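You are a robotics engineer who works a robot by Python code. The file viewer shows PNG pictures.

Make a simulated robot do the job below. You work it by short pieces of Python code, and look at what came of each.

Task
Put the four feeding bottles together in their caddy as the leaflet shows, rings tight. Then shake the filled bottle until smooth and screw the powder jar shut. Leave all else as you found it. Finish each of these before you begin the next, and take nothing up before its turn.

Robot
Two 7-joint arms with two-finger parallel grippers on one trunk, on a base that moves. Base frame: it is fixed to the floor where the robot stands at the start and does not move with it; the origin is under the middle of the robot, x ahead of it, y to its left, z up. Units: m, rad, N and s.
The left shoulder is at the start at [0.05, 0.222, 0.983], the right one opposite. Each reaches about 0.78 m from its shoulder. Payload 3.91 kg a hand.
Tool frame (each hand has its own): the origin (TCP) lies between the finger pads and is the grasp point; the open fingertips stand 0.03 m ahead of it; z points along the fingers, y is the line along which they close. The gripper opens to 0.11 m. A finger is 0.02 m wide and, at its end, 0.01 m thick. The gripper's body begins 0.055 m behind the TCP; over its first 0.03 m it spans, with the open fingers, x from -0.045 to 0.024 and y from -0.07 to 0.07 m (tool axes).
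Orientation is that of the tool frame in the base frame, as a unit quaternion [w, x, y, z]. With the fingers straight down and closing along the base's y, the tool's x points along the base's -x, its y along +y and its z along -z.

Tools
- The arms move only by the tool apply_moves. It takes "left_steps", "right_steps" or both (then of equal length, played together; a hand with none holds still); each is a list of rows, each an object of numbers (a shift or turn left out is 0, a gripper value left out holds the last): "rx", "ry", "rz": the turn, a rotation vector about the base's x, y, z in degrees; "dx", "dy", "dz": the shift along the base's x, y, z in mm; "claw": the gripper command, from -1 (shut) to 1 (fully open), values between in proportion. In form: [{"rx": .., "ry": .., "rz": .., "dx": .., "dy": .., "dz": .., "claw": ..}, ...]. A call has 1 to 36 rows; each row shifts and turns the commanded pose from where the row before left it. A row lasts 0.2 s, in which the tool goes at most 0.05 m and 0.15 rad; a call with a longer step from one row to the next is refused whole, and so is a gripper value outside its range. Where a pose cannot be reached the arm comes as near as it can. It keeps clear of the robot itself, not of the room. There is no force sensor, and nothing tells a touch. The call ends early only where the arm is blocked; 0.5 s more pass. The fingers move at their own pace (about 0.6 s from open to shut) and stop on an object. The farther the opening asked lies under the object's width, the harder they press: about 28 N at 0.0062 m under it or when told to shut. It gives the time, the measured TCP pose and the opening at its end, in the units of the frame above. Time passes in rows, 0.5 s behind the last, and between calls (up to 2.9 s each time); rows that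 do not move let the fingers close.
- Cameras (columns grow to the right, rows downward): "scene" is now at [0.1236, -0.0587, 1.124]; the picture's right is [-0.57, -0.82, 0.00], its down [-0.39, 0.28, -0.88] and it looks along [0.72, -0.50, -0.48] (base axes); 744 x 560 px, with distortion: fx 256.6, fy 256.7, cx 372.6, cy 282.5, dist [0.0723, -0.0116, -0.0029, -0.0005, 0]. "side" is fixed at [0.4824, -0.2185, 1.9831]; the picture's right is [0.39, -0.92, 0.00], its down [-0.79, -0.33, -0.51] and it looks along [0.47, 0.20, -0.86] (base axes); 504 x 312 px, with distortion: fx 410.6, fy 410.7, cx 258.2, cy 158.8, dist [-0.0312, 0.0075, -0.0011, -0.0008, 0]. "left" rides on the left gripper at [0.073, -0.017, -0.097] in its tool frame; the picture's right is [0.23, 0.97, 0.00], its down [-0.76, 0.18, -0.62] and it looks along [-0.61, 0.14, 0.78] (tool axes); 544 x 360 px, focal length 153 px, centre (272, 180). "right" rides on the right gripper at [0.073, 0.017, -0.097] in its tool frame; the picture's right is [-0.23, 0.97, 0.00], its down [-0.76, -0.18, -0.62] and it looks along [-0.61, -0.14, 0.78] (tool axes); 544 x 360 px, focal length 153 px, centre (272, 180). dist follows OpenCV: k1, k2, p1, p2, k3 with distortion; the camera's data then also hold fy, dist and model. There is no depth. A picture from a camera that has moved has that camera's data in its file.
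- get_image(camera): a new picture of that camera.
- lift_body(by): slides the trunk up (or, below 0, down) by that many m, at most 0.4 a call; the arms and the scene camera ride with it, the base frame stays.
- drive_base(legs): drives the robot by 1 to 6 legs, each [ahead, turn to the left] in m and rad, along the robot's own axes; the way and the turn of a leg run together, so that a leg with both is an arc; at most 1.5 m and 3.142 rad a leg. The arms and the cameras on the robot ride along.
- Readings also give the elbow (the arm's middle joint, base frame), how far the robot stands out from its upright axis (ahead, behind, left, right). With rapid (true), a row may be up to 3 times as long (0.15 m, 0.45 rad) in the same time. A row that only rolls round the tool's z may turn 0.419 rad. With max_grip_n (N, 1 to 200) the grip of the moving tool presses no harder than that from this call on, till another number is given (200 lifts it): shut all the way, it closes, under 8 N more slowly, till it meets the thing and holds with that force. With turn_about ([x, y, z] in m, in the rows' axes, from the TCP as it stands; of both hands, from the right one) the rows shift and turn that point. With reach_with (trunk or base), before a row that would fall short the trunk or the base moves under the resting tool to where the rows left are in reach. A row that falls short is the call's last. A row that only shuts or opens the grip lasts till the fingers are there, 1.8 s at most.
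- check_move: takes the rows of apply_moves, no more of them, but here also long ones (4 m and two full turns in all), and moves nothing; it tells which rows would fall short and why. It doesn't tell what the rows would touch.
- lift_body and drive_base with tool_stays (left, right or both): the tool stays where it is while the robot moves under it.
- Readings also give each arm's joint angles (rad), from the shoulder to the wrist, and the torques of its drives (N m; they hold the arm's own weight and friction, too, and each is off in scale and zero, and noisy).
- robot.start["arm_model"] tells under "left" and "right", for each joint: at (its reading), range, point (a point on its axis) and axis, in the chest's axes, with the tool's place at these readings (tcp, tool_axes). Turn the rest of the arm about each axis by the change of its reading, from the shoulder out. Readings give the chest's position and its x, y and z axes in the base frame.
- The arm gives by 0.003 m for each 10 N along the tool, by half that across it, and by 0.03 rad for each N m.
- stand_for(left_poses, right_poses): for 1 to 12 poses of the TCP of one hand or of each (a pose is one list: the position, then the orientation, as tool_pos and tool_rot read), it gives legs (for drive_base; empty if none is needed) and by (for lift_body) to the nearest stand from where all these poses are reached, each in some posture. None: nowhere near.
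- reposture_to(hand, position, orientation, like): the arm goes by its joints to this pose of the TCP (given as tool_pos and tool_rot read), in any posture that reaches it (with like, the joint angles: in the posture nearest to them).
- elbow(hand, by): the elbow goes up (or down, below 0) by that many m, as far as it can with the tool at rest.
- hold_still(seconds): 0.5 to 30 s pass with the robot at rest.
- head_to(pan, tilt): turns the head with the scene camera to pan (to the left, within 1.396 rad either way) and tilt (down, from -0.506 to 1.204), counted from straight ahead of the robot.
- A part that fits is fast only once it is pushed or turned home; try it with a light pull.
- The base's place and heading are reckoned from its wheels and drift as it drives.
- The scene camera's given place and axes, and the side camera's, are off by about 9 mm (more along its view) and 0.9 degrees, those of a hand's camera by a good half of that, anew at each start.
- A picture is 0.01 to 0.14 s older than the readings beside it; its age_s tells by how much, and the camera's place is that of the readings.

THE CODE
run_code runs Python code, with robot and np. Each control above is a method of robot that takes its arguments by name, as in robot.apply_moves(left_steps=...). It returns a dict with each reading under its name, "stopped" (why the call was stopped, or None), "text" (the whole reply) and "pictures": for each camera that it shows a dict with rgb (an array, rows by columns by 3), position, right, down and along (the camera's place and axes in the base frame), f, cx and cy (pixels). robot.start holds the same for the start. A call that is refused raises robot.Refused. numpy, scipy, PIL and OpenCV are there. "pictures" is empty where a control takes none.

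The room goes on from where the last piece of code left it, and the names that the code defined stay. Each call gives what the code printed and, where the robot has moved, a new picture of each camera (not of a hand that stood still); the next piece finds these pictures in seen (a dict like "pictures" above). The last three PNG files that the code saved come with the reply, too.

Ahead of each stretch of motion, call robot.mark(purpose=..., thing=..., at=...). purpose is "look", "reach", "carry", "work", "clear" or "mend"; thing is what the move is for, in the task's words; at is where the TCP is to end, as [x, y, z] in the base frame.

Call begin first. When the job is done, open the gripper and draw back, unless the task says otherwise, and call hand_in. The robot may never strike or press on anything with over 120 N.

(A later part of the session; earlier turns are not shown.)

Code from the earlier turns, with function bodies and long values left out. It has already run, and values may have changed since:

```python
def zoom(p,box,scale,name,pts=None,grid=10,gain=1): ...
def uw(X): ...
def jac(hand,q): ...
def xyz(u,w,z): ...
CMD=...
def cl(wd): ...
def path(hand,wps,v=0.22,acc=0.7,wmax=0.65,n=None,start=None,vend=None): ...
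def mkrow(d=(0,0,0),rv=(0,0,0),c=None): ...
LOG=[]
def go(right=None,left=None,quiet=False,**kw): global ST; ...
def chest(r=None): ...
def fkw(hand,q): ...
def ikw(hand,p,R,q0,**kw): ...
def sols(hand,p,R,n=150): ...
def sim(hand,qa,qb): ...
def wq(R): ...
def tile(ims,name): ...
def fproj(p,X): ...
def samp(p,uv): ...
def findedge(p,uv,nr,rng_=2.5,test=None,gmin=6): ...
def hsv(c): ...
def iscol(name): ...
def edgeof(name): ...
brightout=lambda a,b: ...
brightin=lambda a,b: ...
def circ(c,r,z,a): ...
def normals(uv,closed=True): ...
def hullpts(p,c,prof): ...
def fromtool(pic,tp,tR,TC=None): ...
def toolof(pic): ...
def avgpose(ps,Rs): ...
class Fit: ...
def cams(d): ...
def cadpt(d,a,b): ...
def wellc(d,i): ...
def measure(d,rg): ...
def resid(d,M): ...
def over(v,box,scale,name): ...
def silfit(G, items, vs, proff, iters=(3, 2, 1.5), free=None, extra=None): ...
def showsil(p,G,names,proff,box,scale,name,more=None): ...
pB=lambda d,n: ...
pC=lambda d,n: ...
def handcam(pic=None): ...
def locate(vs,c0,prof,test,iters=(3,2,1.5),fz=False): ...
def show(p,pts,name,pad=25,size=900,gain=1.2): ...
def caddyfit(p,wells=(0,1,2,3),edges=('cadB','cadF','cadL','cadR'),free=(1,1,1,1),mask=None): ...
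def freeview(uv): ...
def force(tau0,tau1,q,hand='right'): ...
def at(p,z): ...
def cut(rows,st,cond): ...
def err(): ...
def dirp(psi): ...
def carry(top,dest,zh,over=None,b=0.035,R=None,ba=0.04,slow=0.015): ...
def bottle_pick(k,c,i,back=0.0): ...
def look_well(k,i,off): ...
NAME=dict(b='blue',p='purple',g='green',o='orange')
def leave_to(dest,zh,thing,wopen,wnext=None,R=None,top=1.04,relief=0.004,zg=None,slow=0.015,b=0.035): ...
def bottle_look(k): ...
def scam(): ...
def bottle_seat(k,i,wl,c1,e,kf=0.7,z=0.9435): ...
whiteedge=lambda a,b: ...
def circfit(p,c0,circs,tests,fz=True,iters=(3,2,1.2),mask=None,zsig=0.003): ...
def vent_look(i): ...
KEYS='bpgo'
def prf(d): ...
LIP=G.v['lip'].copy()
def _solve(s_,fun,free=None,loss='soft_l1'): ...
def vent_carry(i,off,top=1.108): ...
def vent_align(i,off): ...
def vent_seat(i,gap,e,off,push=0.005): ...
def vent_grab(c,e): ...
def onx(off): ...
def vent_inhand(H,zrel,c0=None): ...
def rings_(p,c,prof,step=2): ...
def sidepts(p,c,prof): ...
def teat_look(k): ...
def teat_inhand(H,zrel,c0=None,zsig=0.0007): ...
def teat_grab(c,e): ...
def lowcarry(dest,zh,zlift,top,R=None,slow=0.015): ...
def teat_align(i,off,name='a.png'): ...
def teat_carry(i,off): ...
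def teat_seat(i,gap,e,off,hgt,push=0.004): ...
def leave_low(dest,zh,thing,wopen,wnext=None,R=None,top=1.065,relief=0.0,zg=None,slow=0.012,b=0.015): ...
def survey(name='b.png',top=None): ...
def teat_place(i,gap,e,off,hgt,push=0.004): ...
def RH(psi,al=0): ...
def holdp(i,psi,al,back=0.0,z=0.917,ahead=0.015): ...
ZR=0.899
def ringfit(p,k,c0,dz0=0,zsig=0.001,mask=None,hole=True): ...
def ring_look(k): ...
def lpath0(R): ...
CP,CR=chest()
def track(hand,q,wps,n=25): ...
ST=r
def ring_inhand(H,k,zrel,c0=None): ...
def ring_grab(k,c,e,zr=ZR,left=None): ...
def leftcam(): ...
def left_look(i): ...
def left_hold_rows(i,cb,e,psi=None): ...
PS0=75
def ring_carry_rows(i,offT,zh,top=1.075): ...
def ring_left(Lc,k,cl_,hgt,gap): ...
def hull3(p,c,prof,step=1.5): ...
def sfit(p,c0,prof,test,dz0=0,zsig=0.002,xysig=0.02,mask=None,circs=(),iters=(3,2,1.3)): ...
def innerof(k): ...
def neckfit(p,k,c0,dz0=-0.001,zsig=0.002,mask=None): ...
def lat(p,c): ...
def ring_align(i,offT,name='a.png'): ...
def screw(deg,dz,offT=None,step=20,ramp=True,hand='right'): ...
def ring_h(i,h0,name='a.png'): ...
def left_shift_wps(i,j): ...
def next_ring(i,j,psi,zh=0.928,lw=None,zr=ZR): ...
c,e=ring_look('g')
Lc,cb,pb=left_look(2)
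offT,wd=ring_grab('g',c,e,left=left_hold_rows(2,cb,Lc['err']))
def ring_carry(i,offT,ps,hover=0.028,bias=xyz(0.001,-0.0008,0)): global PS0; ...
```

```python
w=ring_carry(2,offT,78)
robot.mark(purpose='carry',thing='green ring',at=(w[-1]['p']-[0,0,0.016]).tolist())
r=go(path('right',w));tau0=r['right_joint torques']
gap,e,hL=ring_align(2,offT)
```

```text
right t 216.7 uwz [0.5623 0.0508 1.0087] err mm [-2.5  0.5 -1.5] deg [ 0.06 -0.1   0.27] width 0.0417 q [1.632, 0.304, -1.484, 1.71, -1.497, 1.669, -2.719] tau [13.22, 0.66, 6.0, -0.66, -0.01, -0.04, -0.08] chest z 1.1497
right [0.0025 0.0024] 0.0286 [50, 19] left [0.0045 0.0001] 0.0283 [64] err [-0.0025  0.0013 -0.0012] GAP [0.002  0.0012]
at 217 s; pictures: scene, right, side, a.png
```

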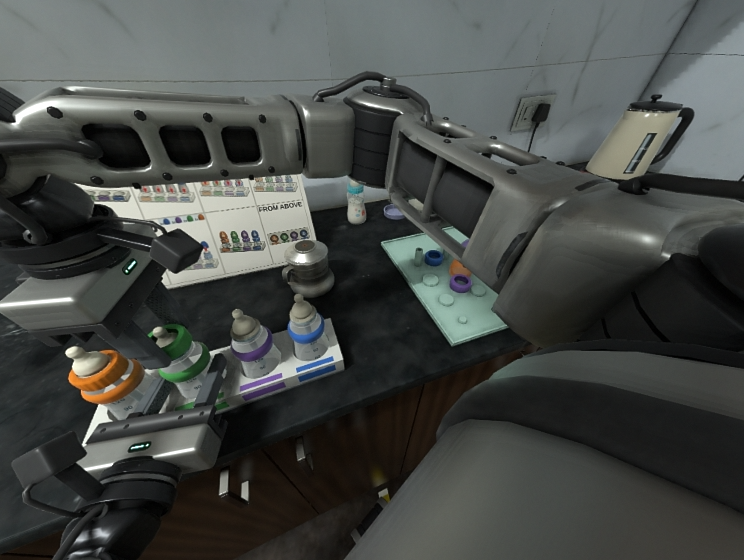

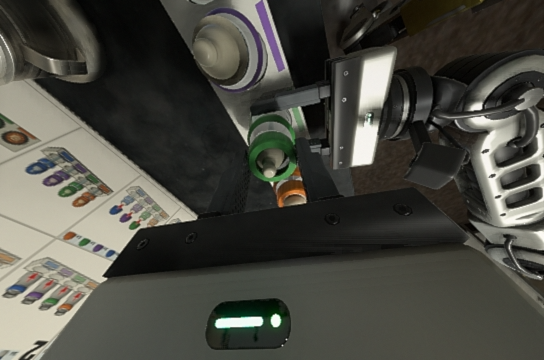

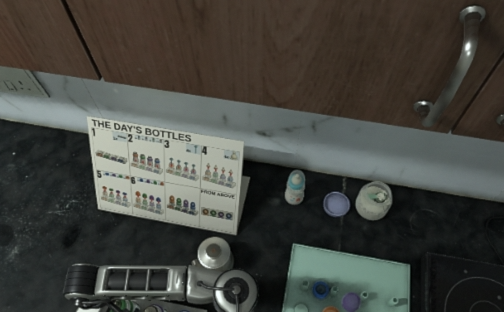

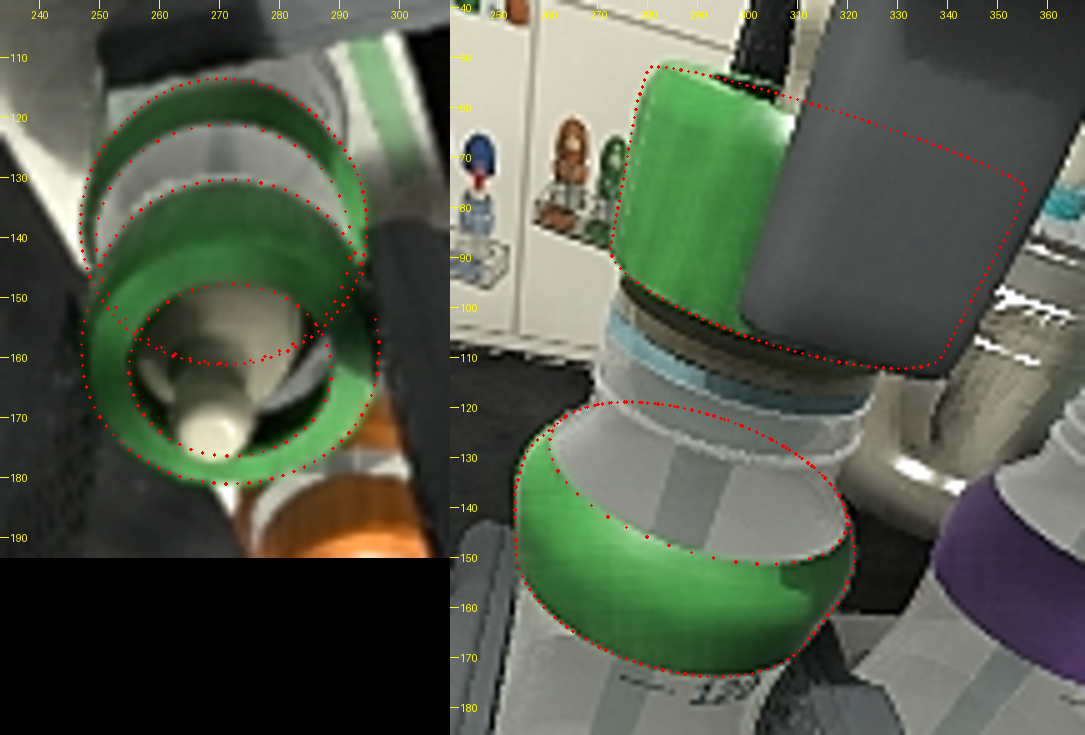

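```python
d=xyz(0.0022,0.0011,0)
r=go([mkrow(d*0.6+[0,0,-0.001]),mkrow(d*0.4+[0,0,-0.0015])]);tau0=r['right_joint torques']
gap,e,hL=ring_align(2,offT)
```

```text
right t 217.3 uwz [0.565  0.0528 1.0082] err mm [-2.   1.4  0.5] deg [-0.1  -0.06  0.11] width 0.0417 q [1.63, 0.305, -1.485, 1.702, -1.501, 1.669, -2.73] tau [13.26, 0.21, 6.02, -0.56, 0.0, -0.01, -0.05] chest z 1.1497
right [-0.0006  0.0023] 0.0274 [52, 21] left [ 0.003  -0.0005] 0.0272 [59] err [-0.0015  0.001   0.0006] GAP [-0.0009  0.0013]
at 217 s; pictures: scene, right, side, a.png
```

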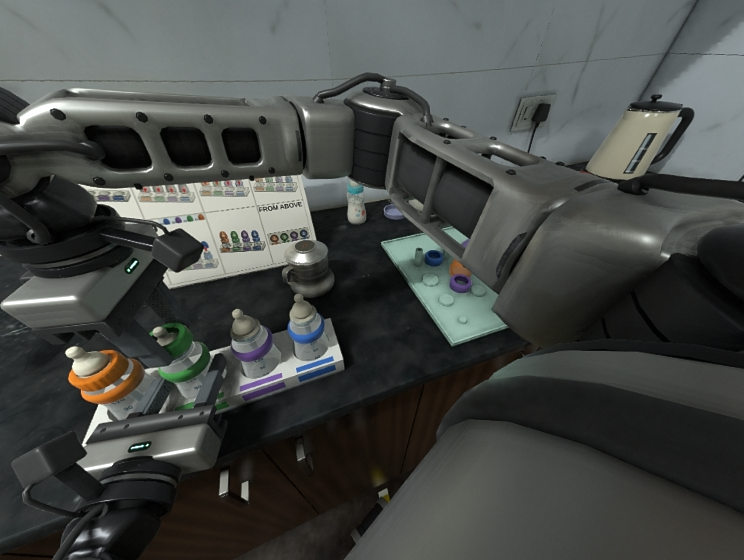

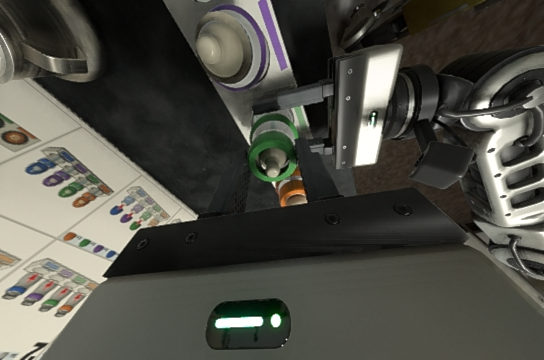

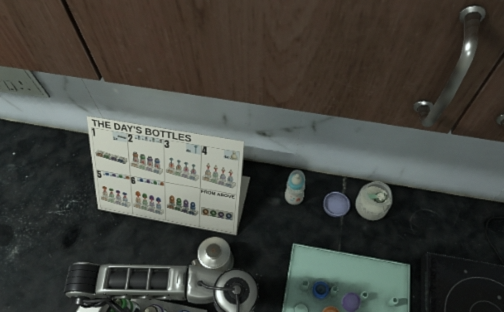

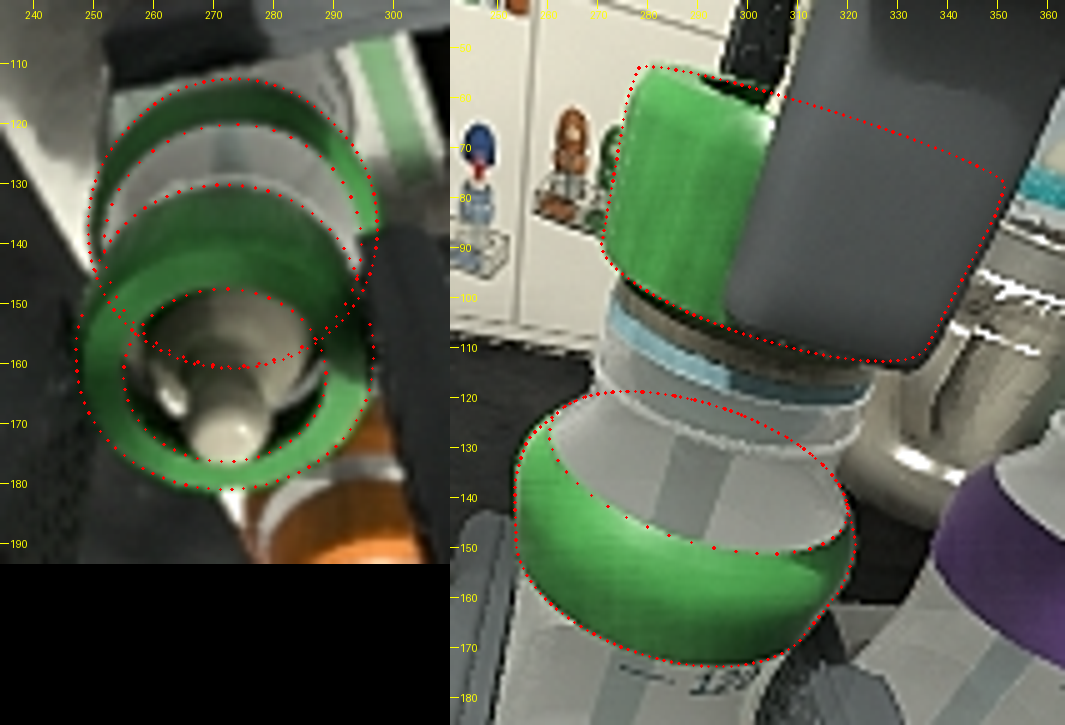

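```python
def ring_down(i,d,hL):
    dz=hL-0.0192
    r=go([mkrow(d+[0,0,-0.2*dz]),mkrow((0,0,-0.3*dz)),mkrow((0,0,-0.25*dz)),mkrow((0,0,-0.25*dz))])
    F=force(tau0,r['right_joint torques'],r['right_joint angles']);print('F',F)
    gap,e,h=ring_align(i,offT)
    return F,gap,e,h
F,gap,e,hL=ring_down(2,xyz(-0.0007,0.0009,0),hL)
```

```text
right t 218.4 uwz [0.5639 0.0532 1.0053] err mm [-2.3  0.9  5.6] deg [-0.1  -0.48  0.27] width 0.0417 q [1.627, 0.298, -1.492, 1.705, -1.515, 1.663, -2.721] tau [8.34, -0.36, 1.9, 0.5, 0.41, -0.38, 0.0] chest z 1.1499
F [ -2.9505  -1.8862 -13.913 ]
right [0.0006 0.0008] 0.0246 [55, 21] left [ 0.0037 -0.0023] 0.0245 [56] err [-0.0026  0.0012  0.0054] GAP [ 0.     -0.0006]
at 218 s; pictures: scene, side, a.png
```

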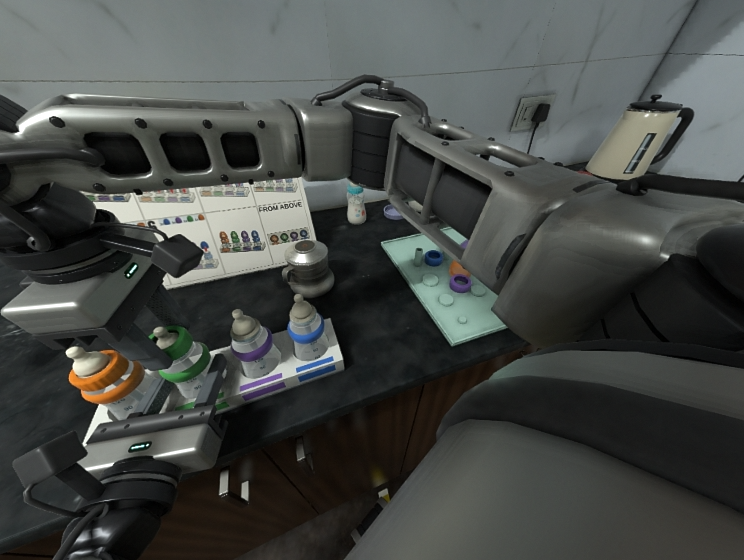

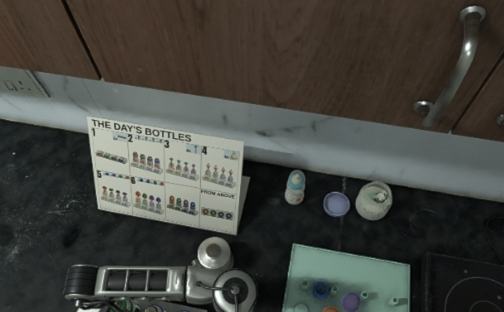

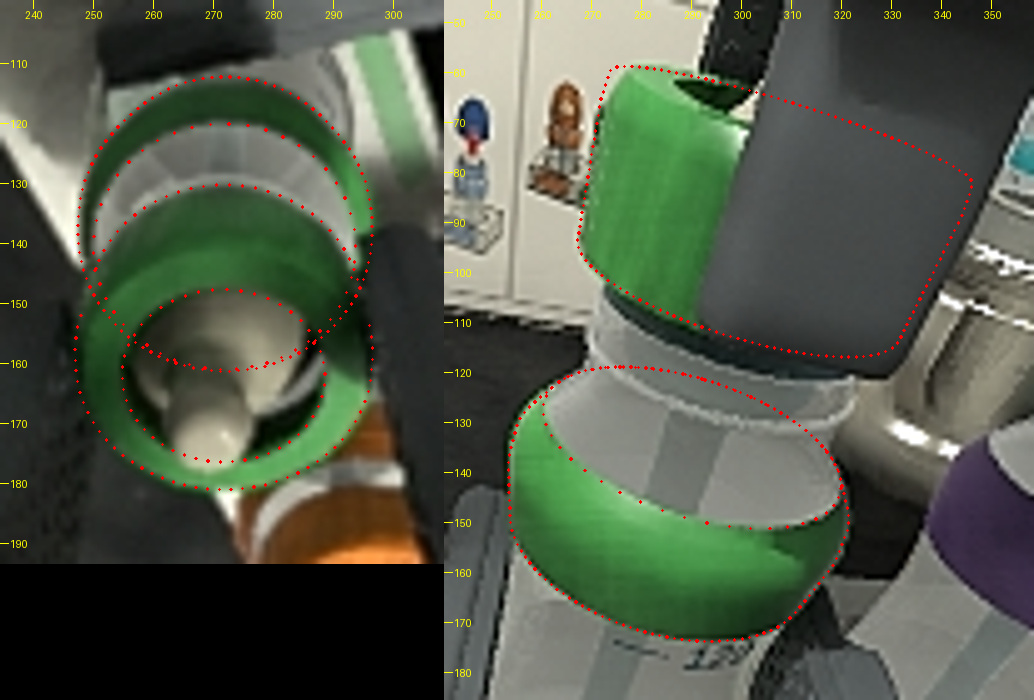

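```python
robot.mark(purpose='mend',thing='green ring',at=CMD['right'][0].tolist())
d=xyz(0.0007,-0.001,0)
r=go([mkrow((0,0,0.004)),mkrow(d+[0,0,0.0012]),mkrow((0,0,-0.002))])
F=force(tau0,r['right_joint torques'],r['right_joint angles']);print('F',F)
gap,e,hL=ring_align(2,offT)
```

```text
right t 219.2 uwz [0.5631 0.0532 1.0054] err mm [-3.9  1.9  2.5] deg [-0.03 -0.16  0.27] width 0.0417 q [1.625, 0.304, -1.489, 1.709, -1.51, 1.662, -2.723] tau [10.32, 0.96, 3.57, 0.16, 0.25, 0.05, 0.04] chest z 1.1497
F [-1.7037 -5.1134 -8.0932]
right [0.001  0.0014] 0.0248 [53, 21] left [ 0.0045 -0.0017] 0.0247 [56] err [-0.0032  0.0018  0.0024] GAP [0.0005 0.0002]
at 219 s; pictures: scene, side, a.png
```

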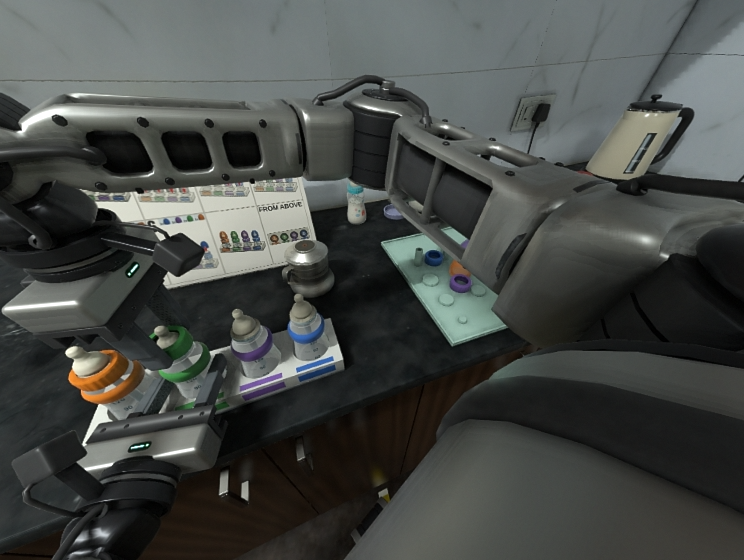

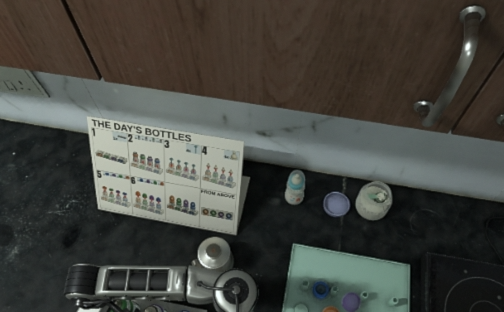

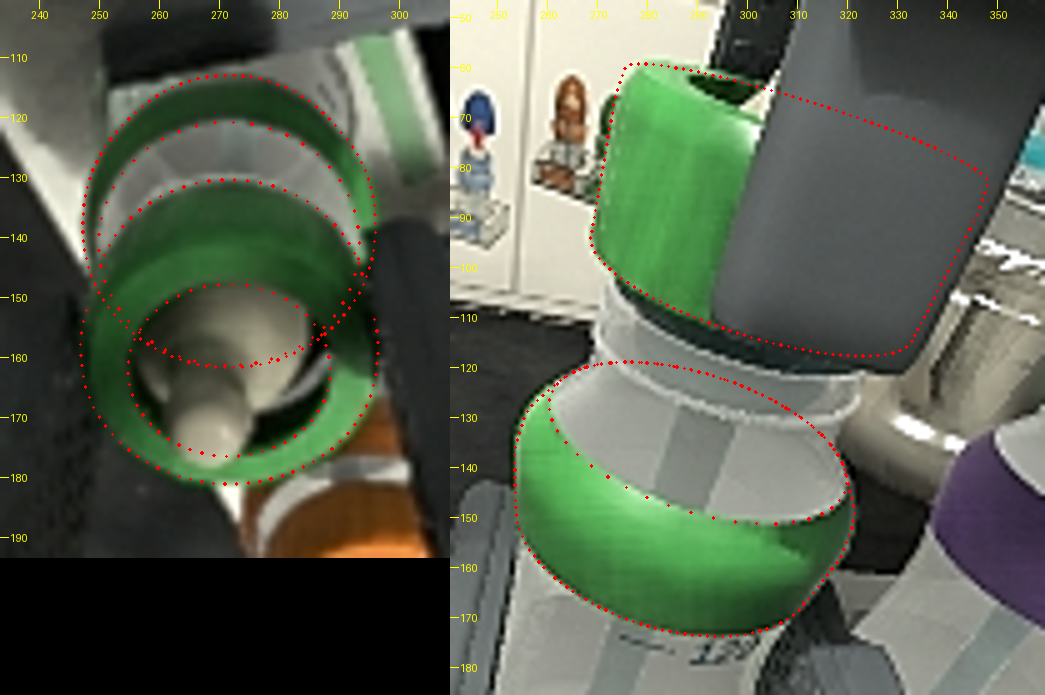

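```python
pl=robot.get_image(camera='left')['pictures']['left'];ps_=robot.get_image(camera='scene')['pictures']['scene'];pr=robot.get_image(camera='right')['pictures']['right']
tile([zoom(pl,(258,50,345,145),8,'a.png',gain=1.3),zoom(ps_,(140,315,215,385),10,'a.png',gain=2)],'a.png')
zoom(pr,(240,125,305,195),12,'b.png',gain=1.8)
def wrench(tau0,tau1,q,hand='right'):
    _,_,J,_=jac(hand,q);x=np.linalg.lstsq(J.T,np.array(tau1)-np.array(tau0),rcond=None)[0];return uw(CR@x[:3]),uw(CR@x[3:])
for L in LOG[-3:]: print(uw(L[2]),uw(L[4]),wrench(tau0,L[8],L[7]))
```

```text
[0.567  0.0514 1.0077] [0.565  0.0528 1.0082] (array([0., 0., 0.]), array([0., 0., 0.]))
[0.5663 0.0523 0.9997] [0.5639 0.0532 1.0053] (array([ -2.9505,  -1.8862, -13.913 ]), array([ 0.5212, -0.2379, -0.0508]))
[0.567  0.0513 1.0029] [0.5631 0.0532 1.0054] (array([-1.7037, -5.1134, -8.0932]), array([ 0.8361, -0.1173, -0.0879]))
at 219 s; pictures: a.png, b.png
```

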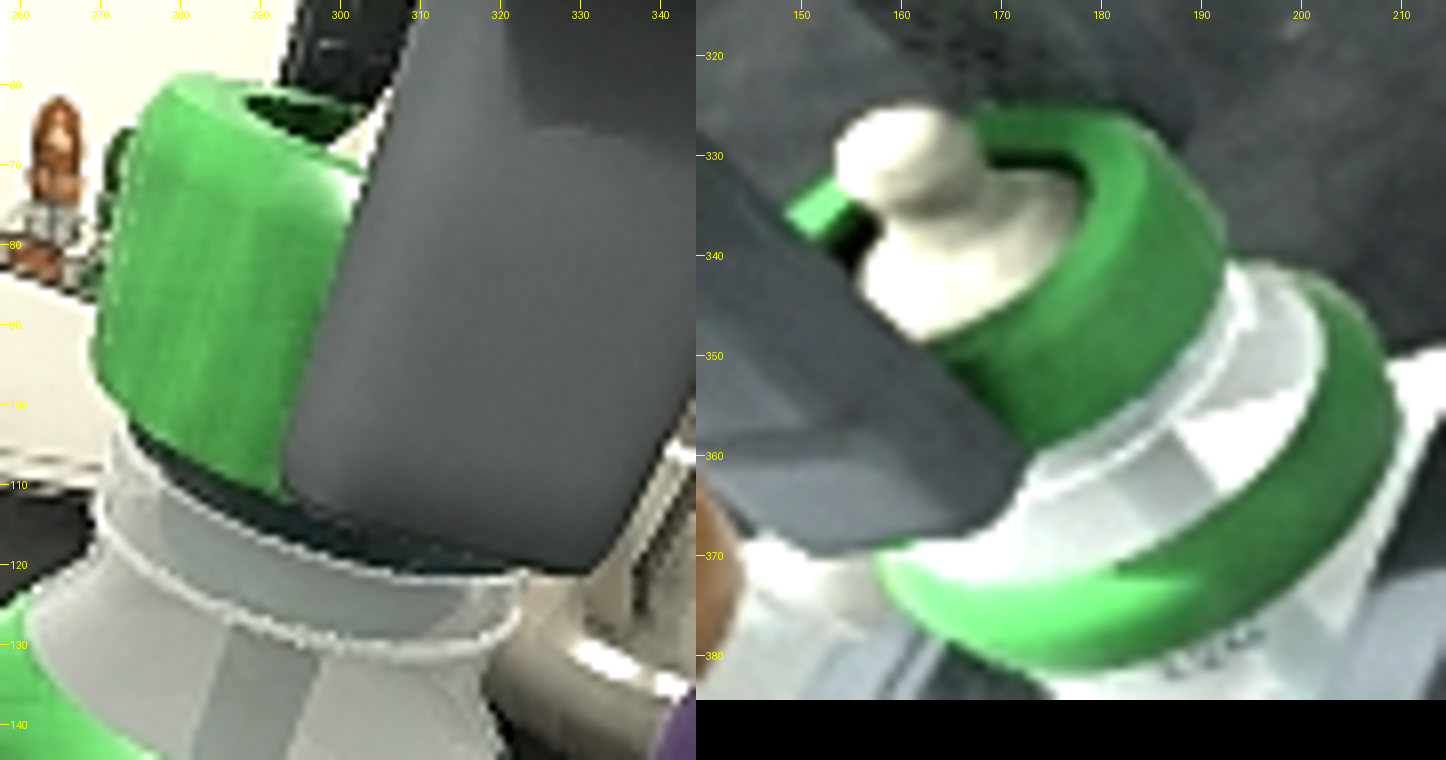

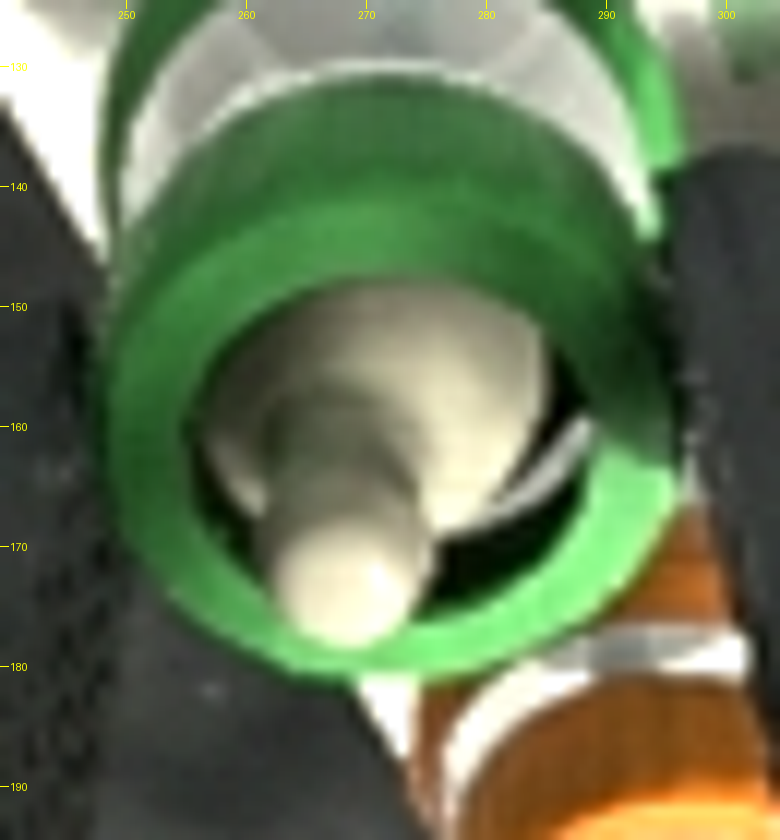

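```python
r=go([mkrow((0,0,0.003)),mkrow(xyz(0.0005,0,0.0015))])
F=force(tau0,r['right_joint torques'],r['right_joint angles']);print('F',F)
gap,e,hL=ring_align(2,offT)
pl=robot.get_image(camera='left')['pictures']['left'];pr=robot.get_image(camera='right')['pictures']['right']
tile([zoom(pl,(258,50,345,145),8,'b.png',gain=1.3),zoom(pr,(240,125,305,195),11,'b.png',gain=1.8)],'b.png')
```

```text
right t 220.1 uwz [0.565  0.0524 1.0067] err mm [-2.5  1.1 -0.7] deg [-0.32  0.07  0.27] width 0.0417 q [1.627, 0.304, -1.487, 1.703, -1.503, 1.667, -2.726] tau [13.83, 1.06, 6.36, -0.26, 0.13, 0.13, 0.0] chest z 1.1497
F [-0.7732 -4.0309  1.5163]
right [0.0002 0.002 ] 0.0261 [51, 21] left [ 0.0037 -0.0007] 0.0258 [56] err [-0.0025  0.0012 -0.0008] GAP [-0.0002  0.001 ]
at 220 s; pictures: scene, side, a.png, b.png
```

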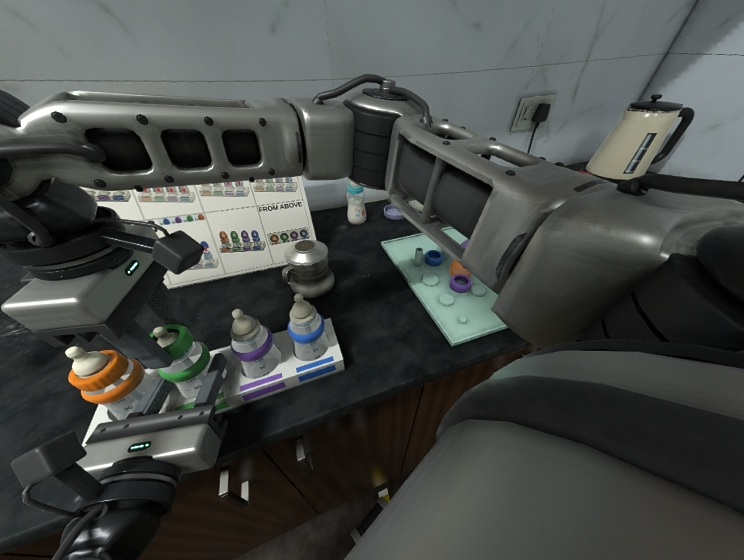

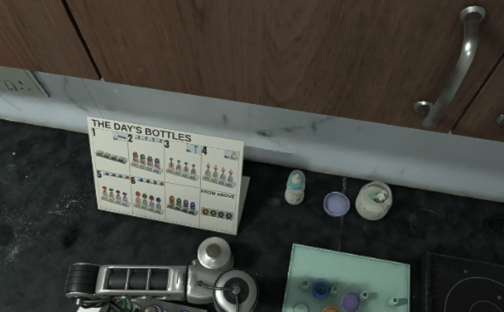

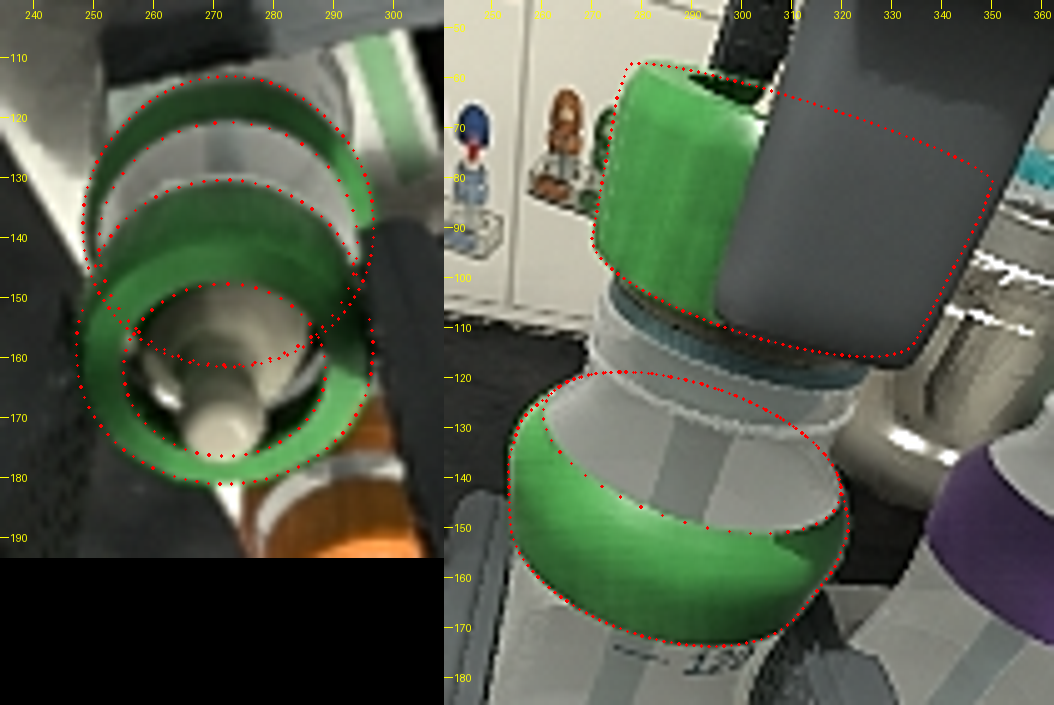

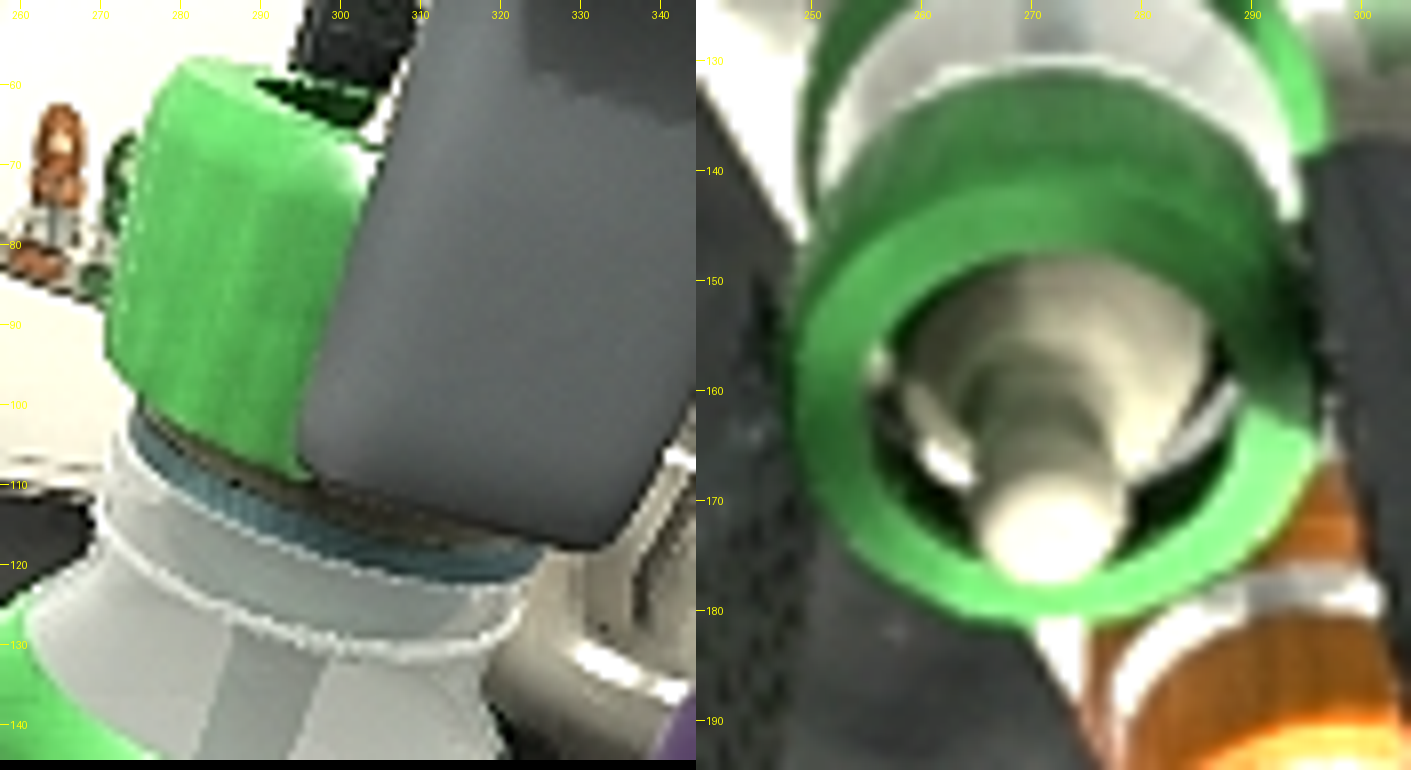

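```python
robot.mark(purpose='carry',thing='green ring',at=(CMD['right'][0]-[0,0,0.015]).tolist())
r=go([mkrow(xyz(0.0003,0.0001,-0.002)),mkrow(xyz(0.0001,0,-0.002)),mkrow((0,0,-0.002))])
F=force(tau0,r['right_joint torques'],r['right_joint angles']);print('F',F)
gap,e,hL=ring_align(2,offT)
```

```text
right t 220.8 uwz [0.5646 0.052  1.0038] err mm [-3.3  0.5  2.4] deg [-0.45 -0.16  0.11] width 0.0417 q [1.623, 0.3, -1.491, 1.698, -1.508, 1.665, -2.728] tau [10.21, 0.34, 3.49, -0.29, -0.14, -0.39, -0.05] chest z 1.1499
F [-0.2868 -1.1915 -9.3858]
right [-0.0003  0.0015] 0.0238 [51, 21] left [ 0.0024 -0.0011] 0.0243 [54] err [-0.0032  0.0013  0.003 ] GAP [-0.0007  0.0003]
at 221 s; pictures: scene, side, a.png
```

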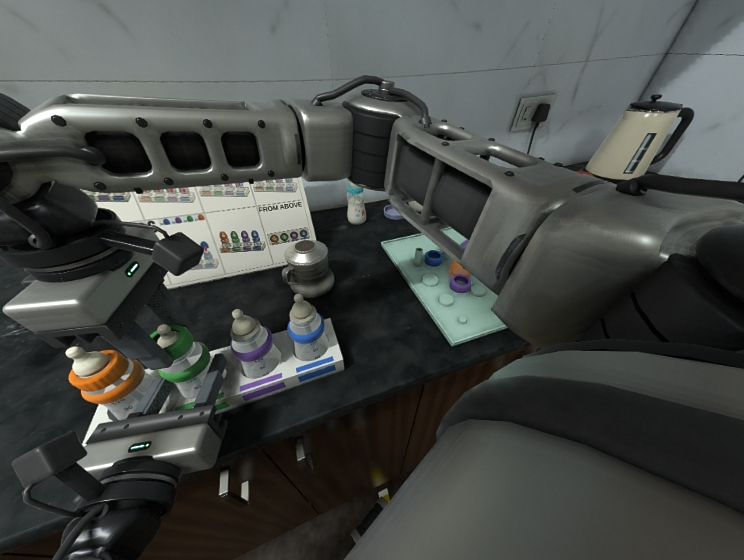

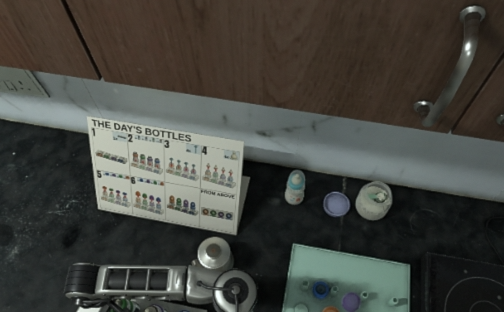

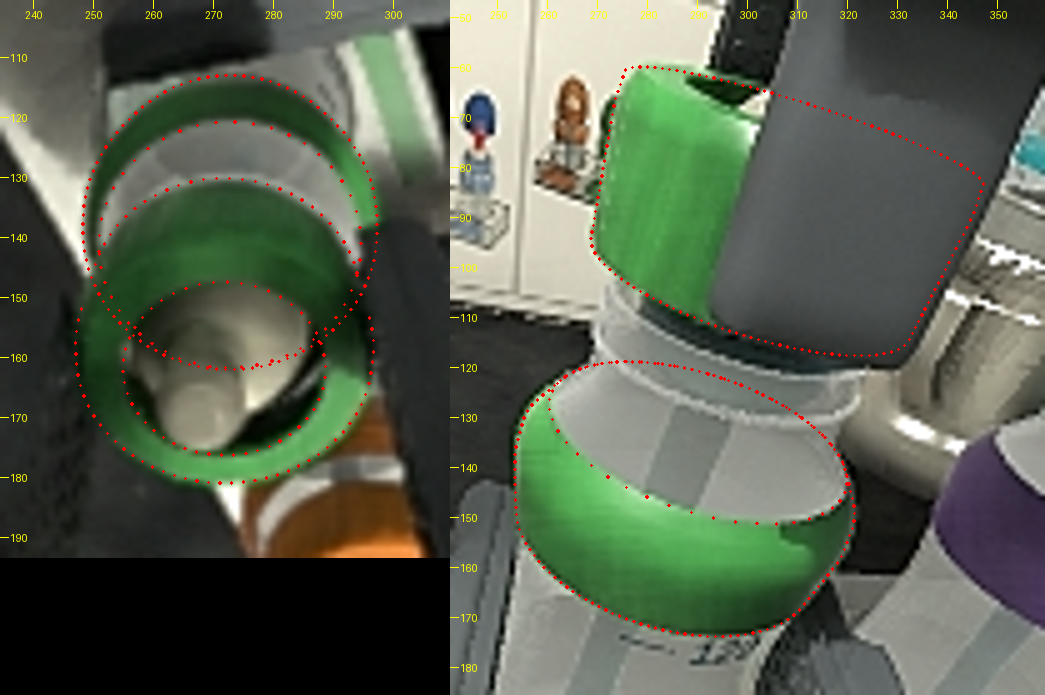

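```python
robot.mark(purpose='mend',thing='green ring',at=CMD['right'][0].tolist())
r=go([mkrow((0,0,0.004)),mkrow(xyz(0.0004,-0.0012,0.0018))])
F=force(tau0,r['right_joint torques'],r['right_joint angles']);print('F',F)
gap,e,hL=ring_align(2,offT)
pl=robot.get_image(camera='left')['pictures']['left'];pr=robot.get_image(camera='right')['pictures']['right']
tile([zoom(pl,(258,50,345,145),8,'b.png',gain=1.1),zoom(pr,(240,125,305,195),11,'b.png',gain=1.8)],'b.png')
```

```text
right t 221.7 uwz [0.5643 0.0502 1.0077] err mm [-3.9 -0.   0.5] deg [-0.06  0.1   0.27] width 0.0417 q [1.628, 0.307, -1.484, 1.705, -1.501, 1.669, -2.728] tau [13.39, 0.48, 5.96, -0.71, -0.02, 0.02, -0.09] chest z 1.1497
F [ 0.7185 -0.2817  0.1815]
right [-0.0005  0.0029] 0.0268 [51, 20] left [0.0035 0.    ] 0.0271 [58] err [-0.0033  0.0009  0.0001] GAP [-0.0008  0.002 ]
at 222 s; pictures: scene, side, a.png, b.png
```

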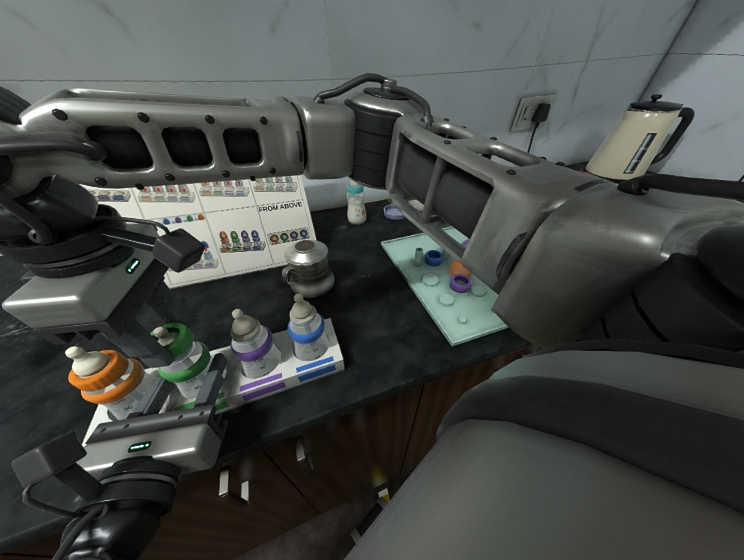

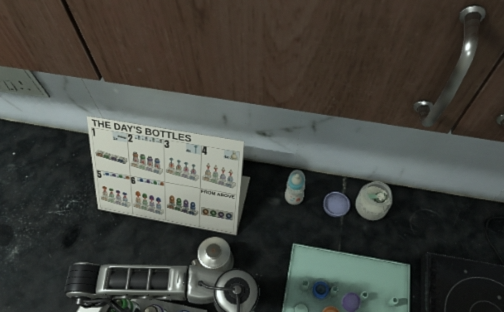

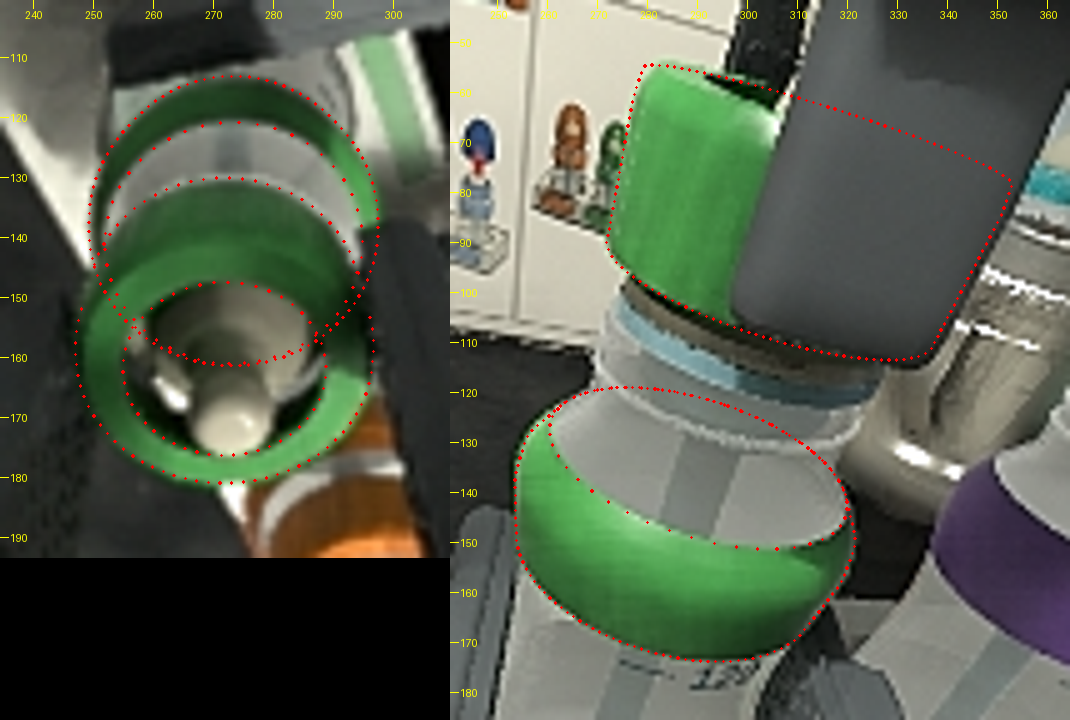

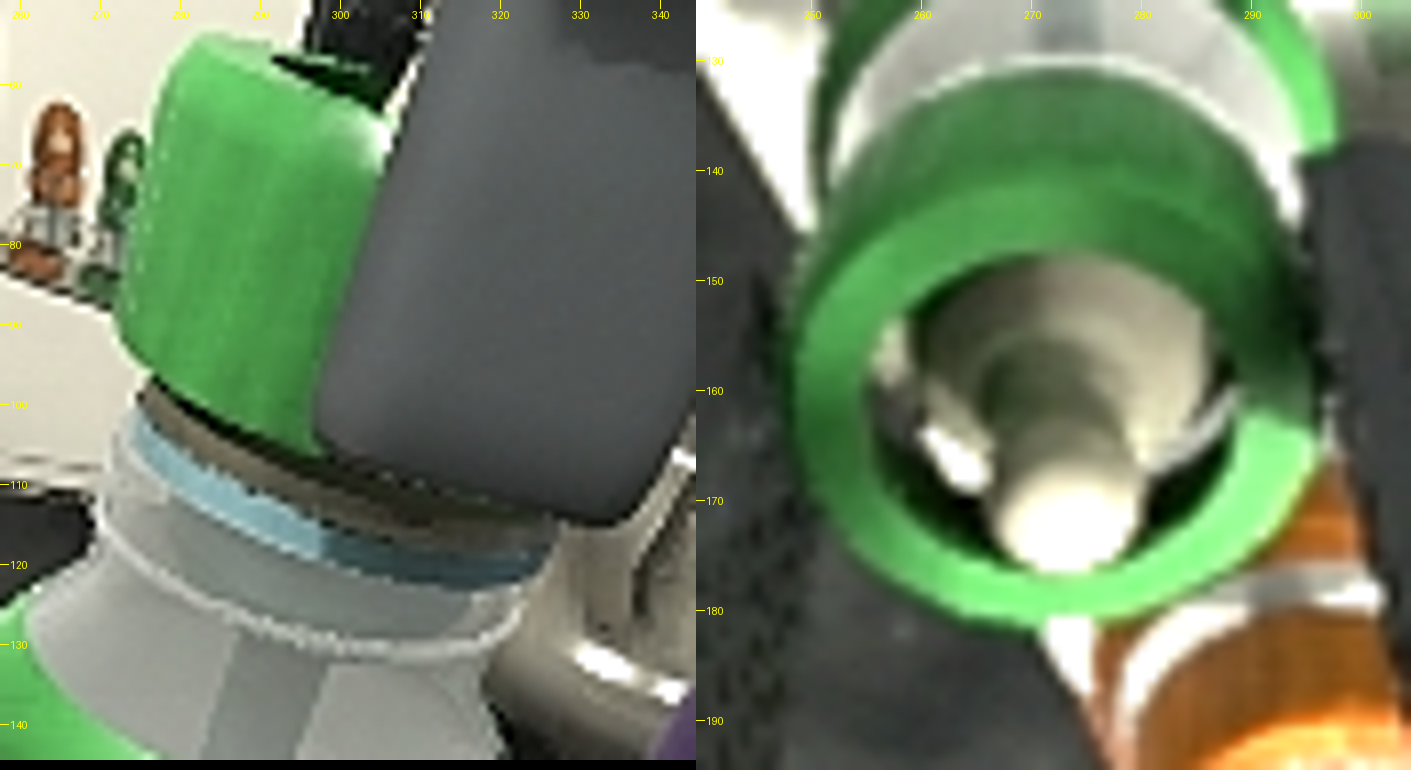

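```python
robot.mark(purpose='carry',thing='green ring',at=(CMD['right'][0]-[0,0,0.015]).tolist())
tau0=r['right_joint torques']
r=go([mkrow((0,0,-0.002)),mkrow((0,0,-0.002)),mkrow((0,0,-0.002))])
F=force(tau0,r['right_joint torques'],r['right_joint angles']);print('F',F)
gap,e,hL=ring_align(2,offT)
```

```text
right t 222.5 uwz [0.5656 0.051  1.0029] err mm [-2.6  0.8  1.7] deg [0.1  0.06 0.27] width 0.0417 q [1.618, 0.312, -1.489, 1.71, -1.511, 1.658, -2.73] tau [10.44, 1.46, 3.43, -0.24, -0.13, 0.31, -0.11] chest z 1.1499
F [-0.4219 -4.8119 -8.36  ]
right [-0.0007  0.0034] 0.0225 [51, 18] left [0.0008 0.0008] 0.0222 [53] err [-0.003   0.001   0.0016] GAP [-0.0013  0.0019]
at 223 s; pictures: scene, right, side, a.png
```

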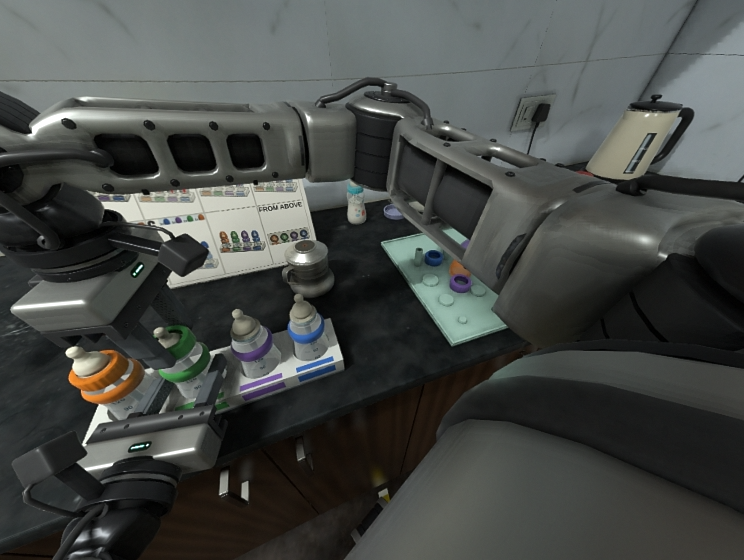

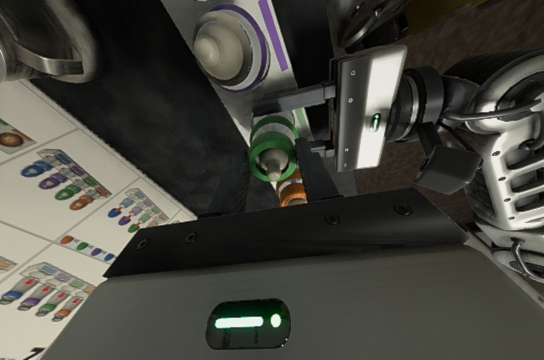

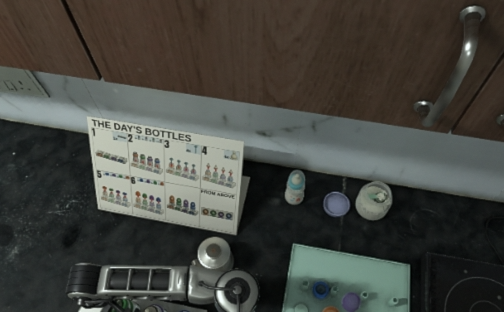

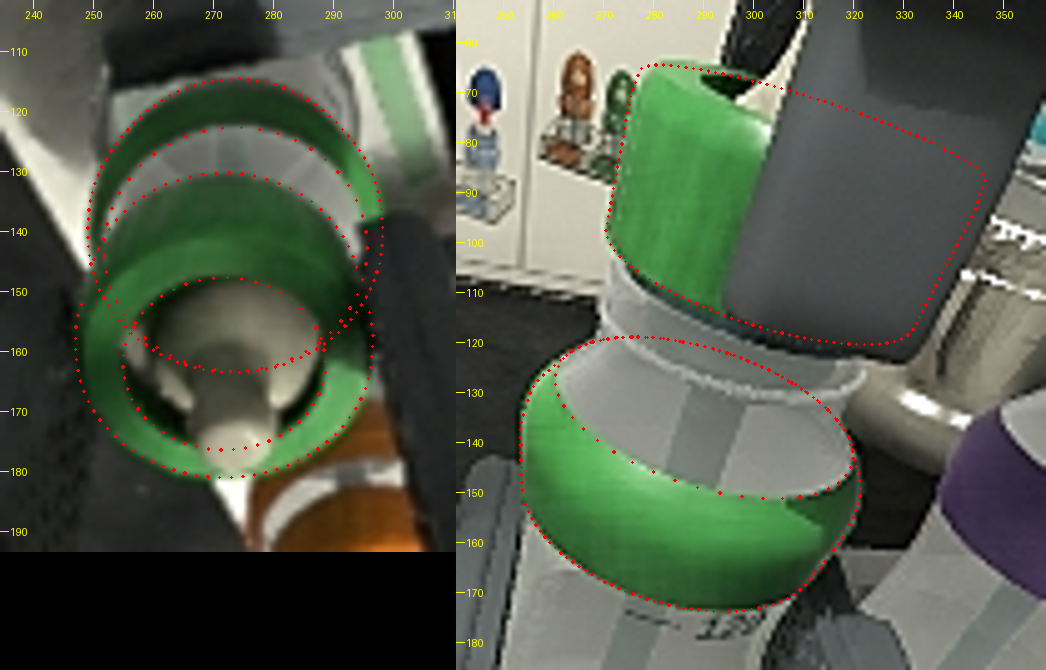

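```python
r=go([mkrow(xyz(-0.0004,0.0007,0.0012)),mkrow(xyz(-0.0004,0.0007,0.0)),mkrow((0,0,-0.0015)),mkrow((0,0,-0.0015))])
F=force(tau0,r['right_joint torques'],r['right_joint angles']);print('F',F)
gap,e,hL=ring_align(2,offT)
```

```text
right t 223.4 uwz [0.5647 0.0523 1.0026] err mm [-2.8  0.7  3.2] deg [-0.06  0.1   0.27] width 0.0417 q [1.618, 0.304, -1.489, 1.7, -1.511, 1.66, -2.731] tau [10.06, -0.37, 3.68, -0.86, -0.24, -0.52, -0.04] chest z 1.1498
F [ 0.3009  3.5694 -9.5335]
right [-0.0004  0.0018] 0.0223 [51, 20] left [ 0.0007 -0.0005] 0.0219 [50] err [-0.0028  0.001   0.0032] GAP [-0.0011  0.0003]
at 223 s; pictures: scene, side, a.png
```

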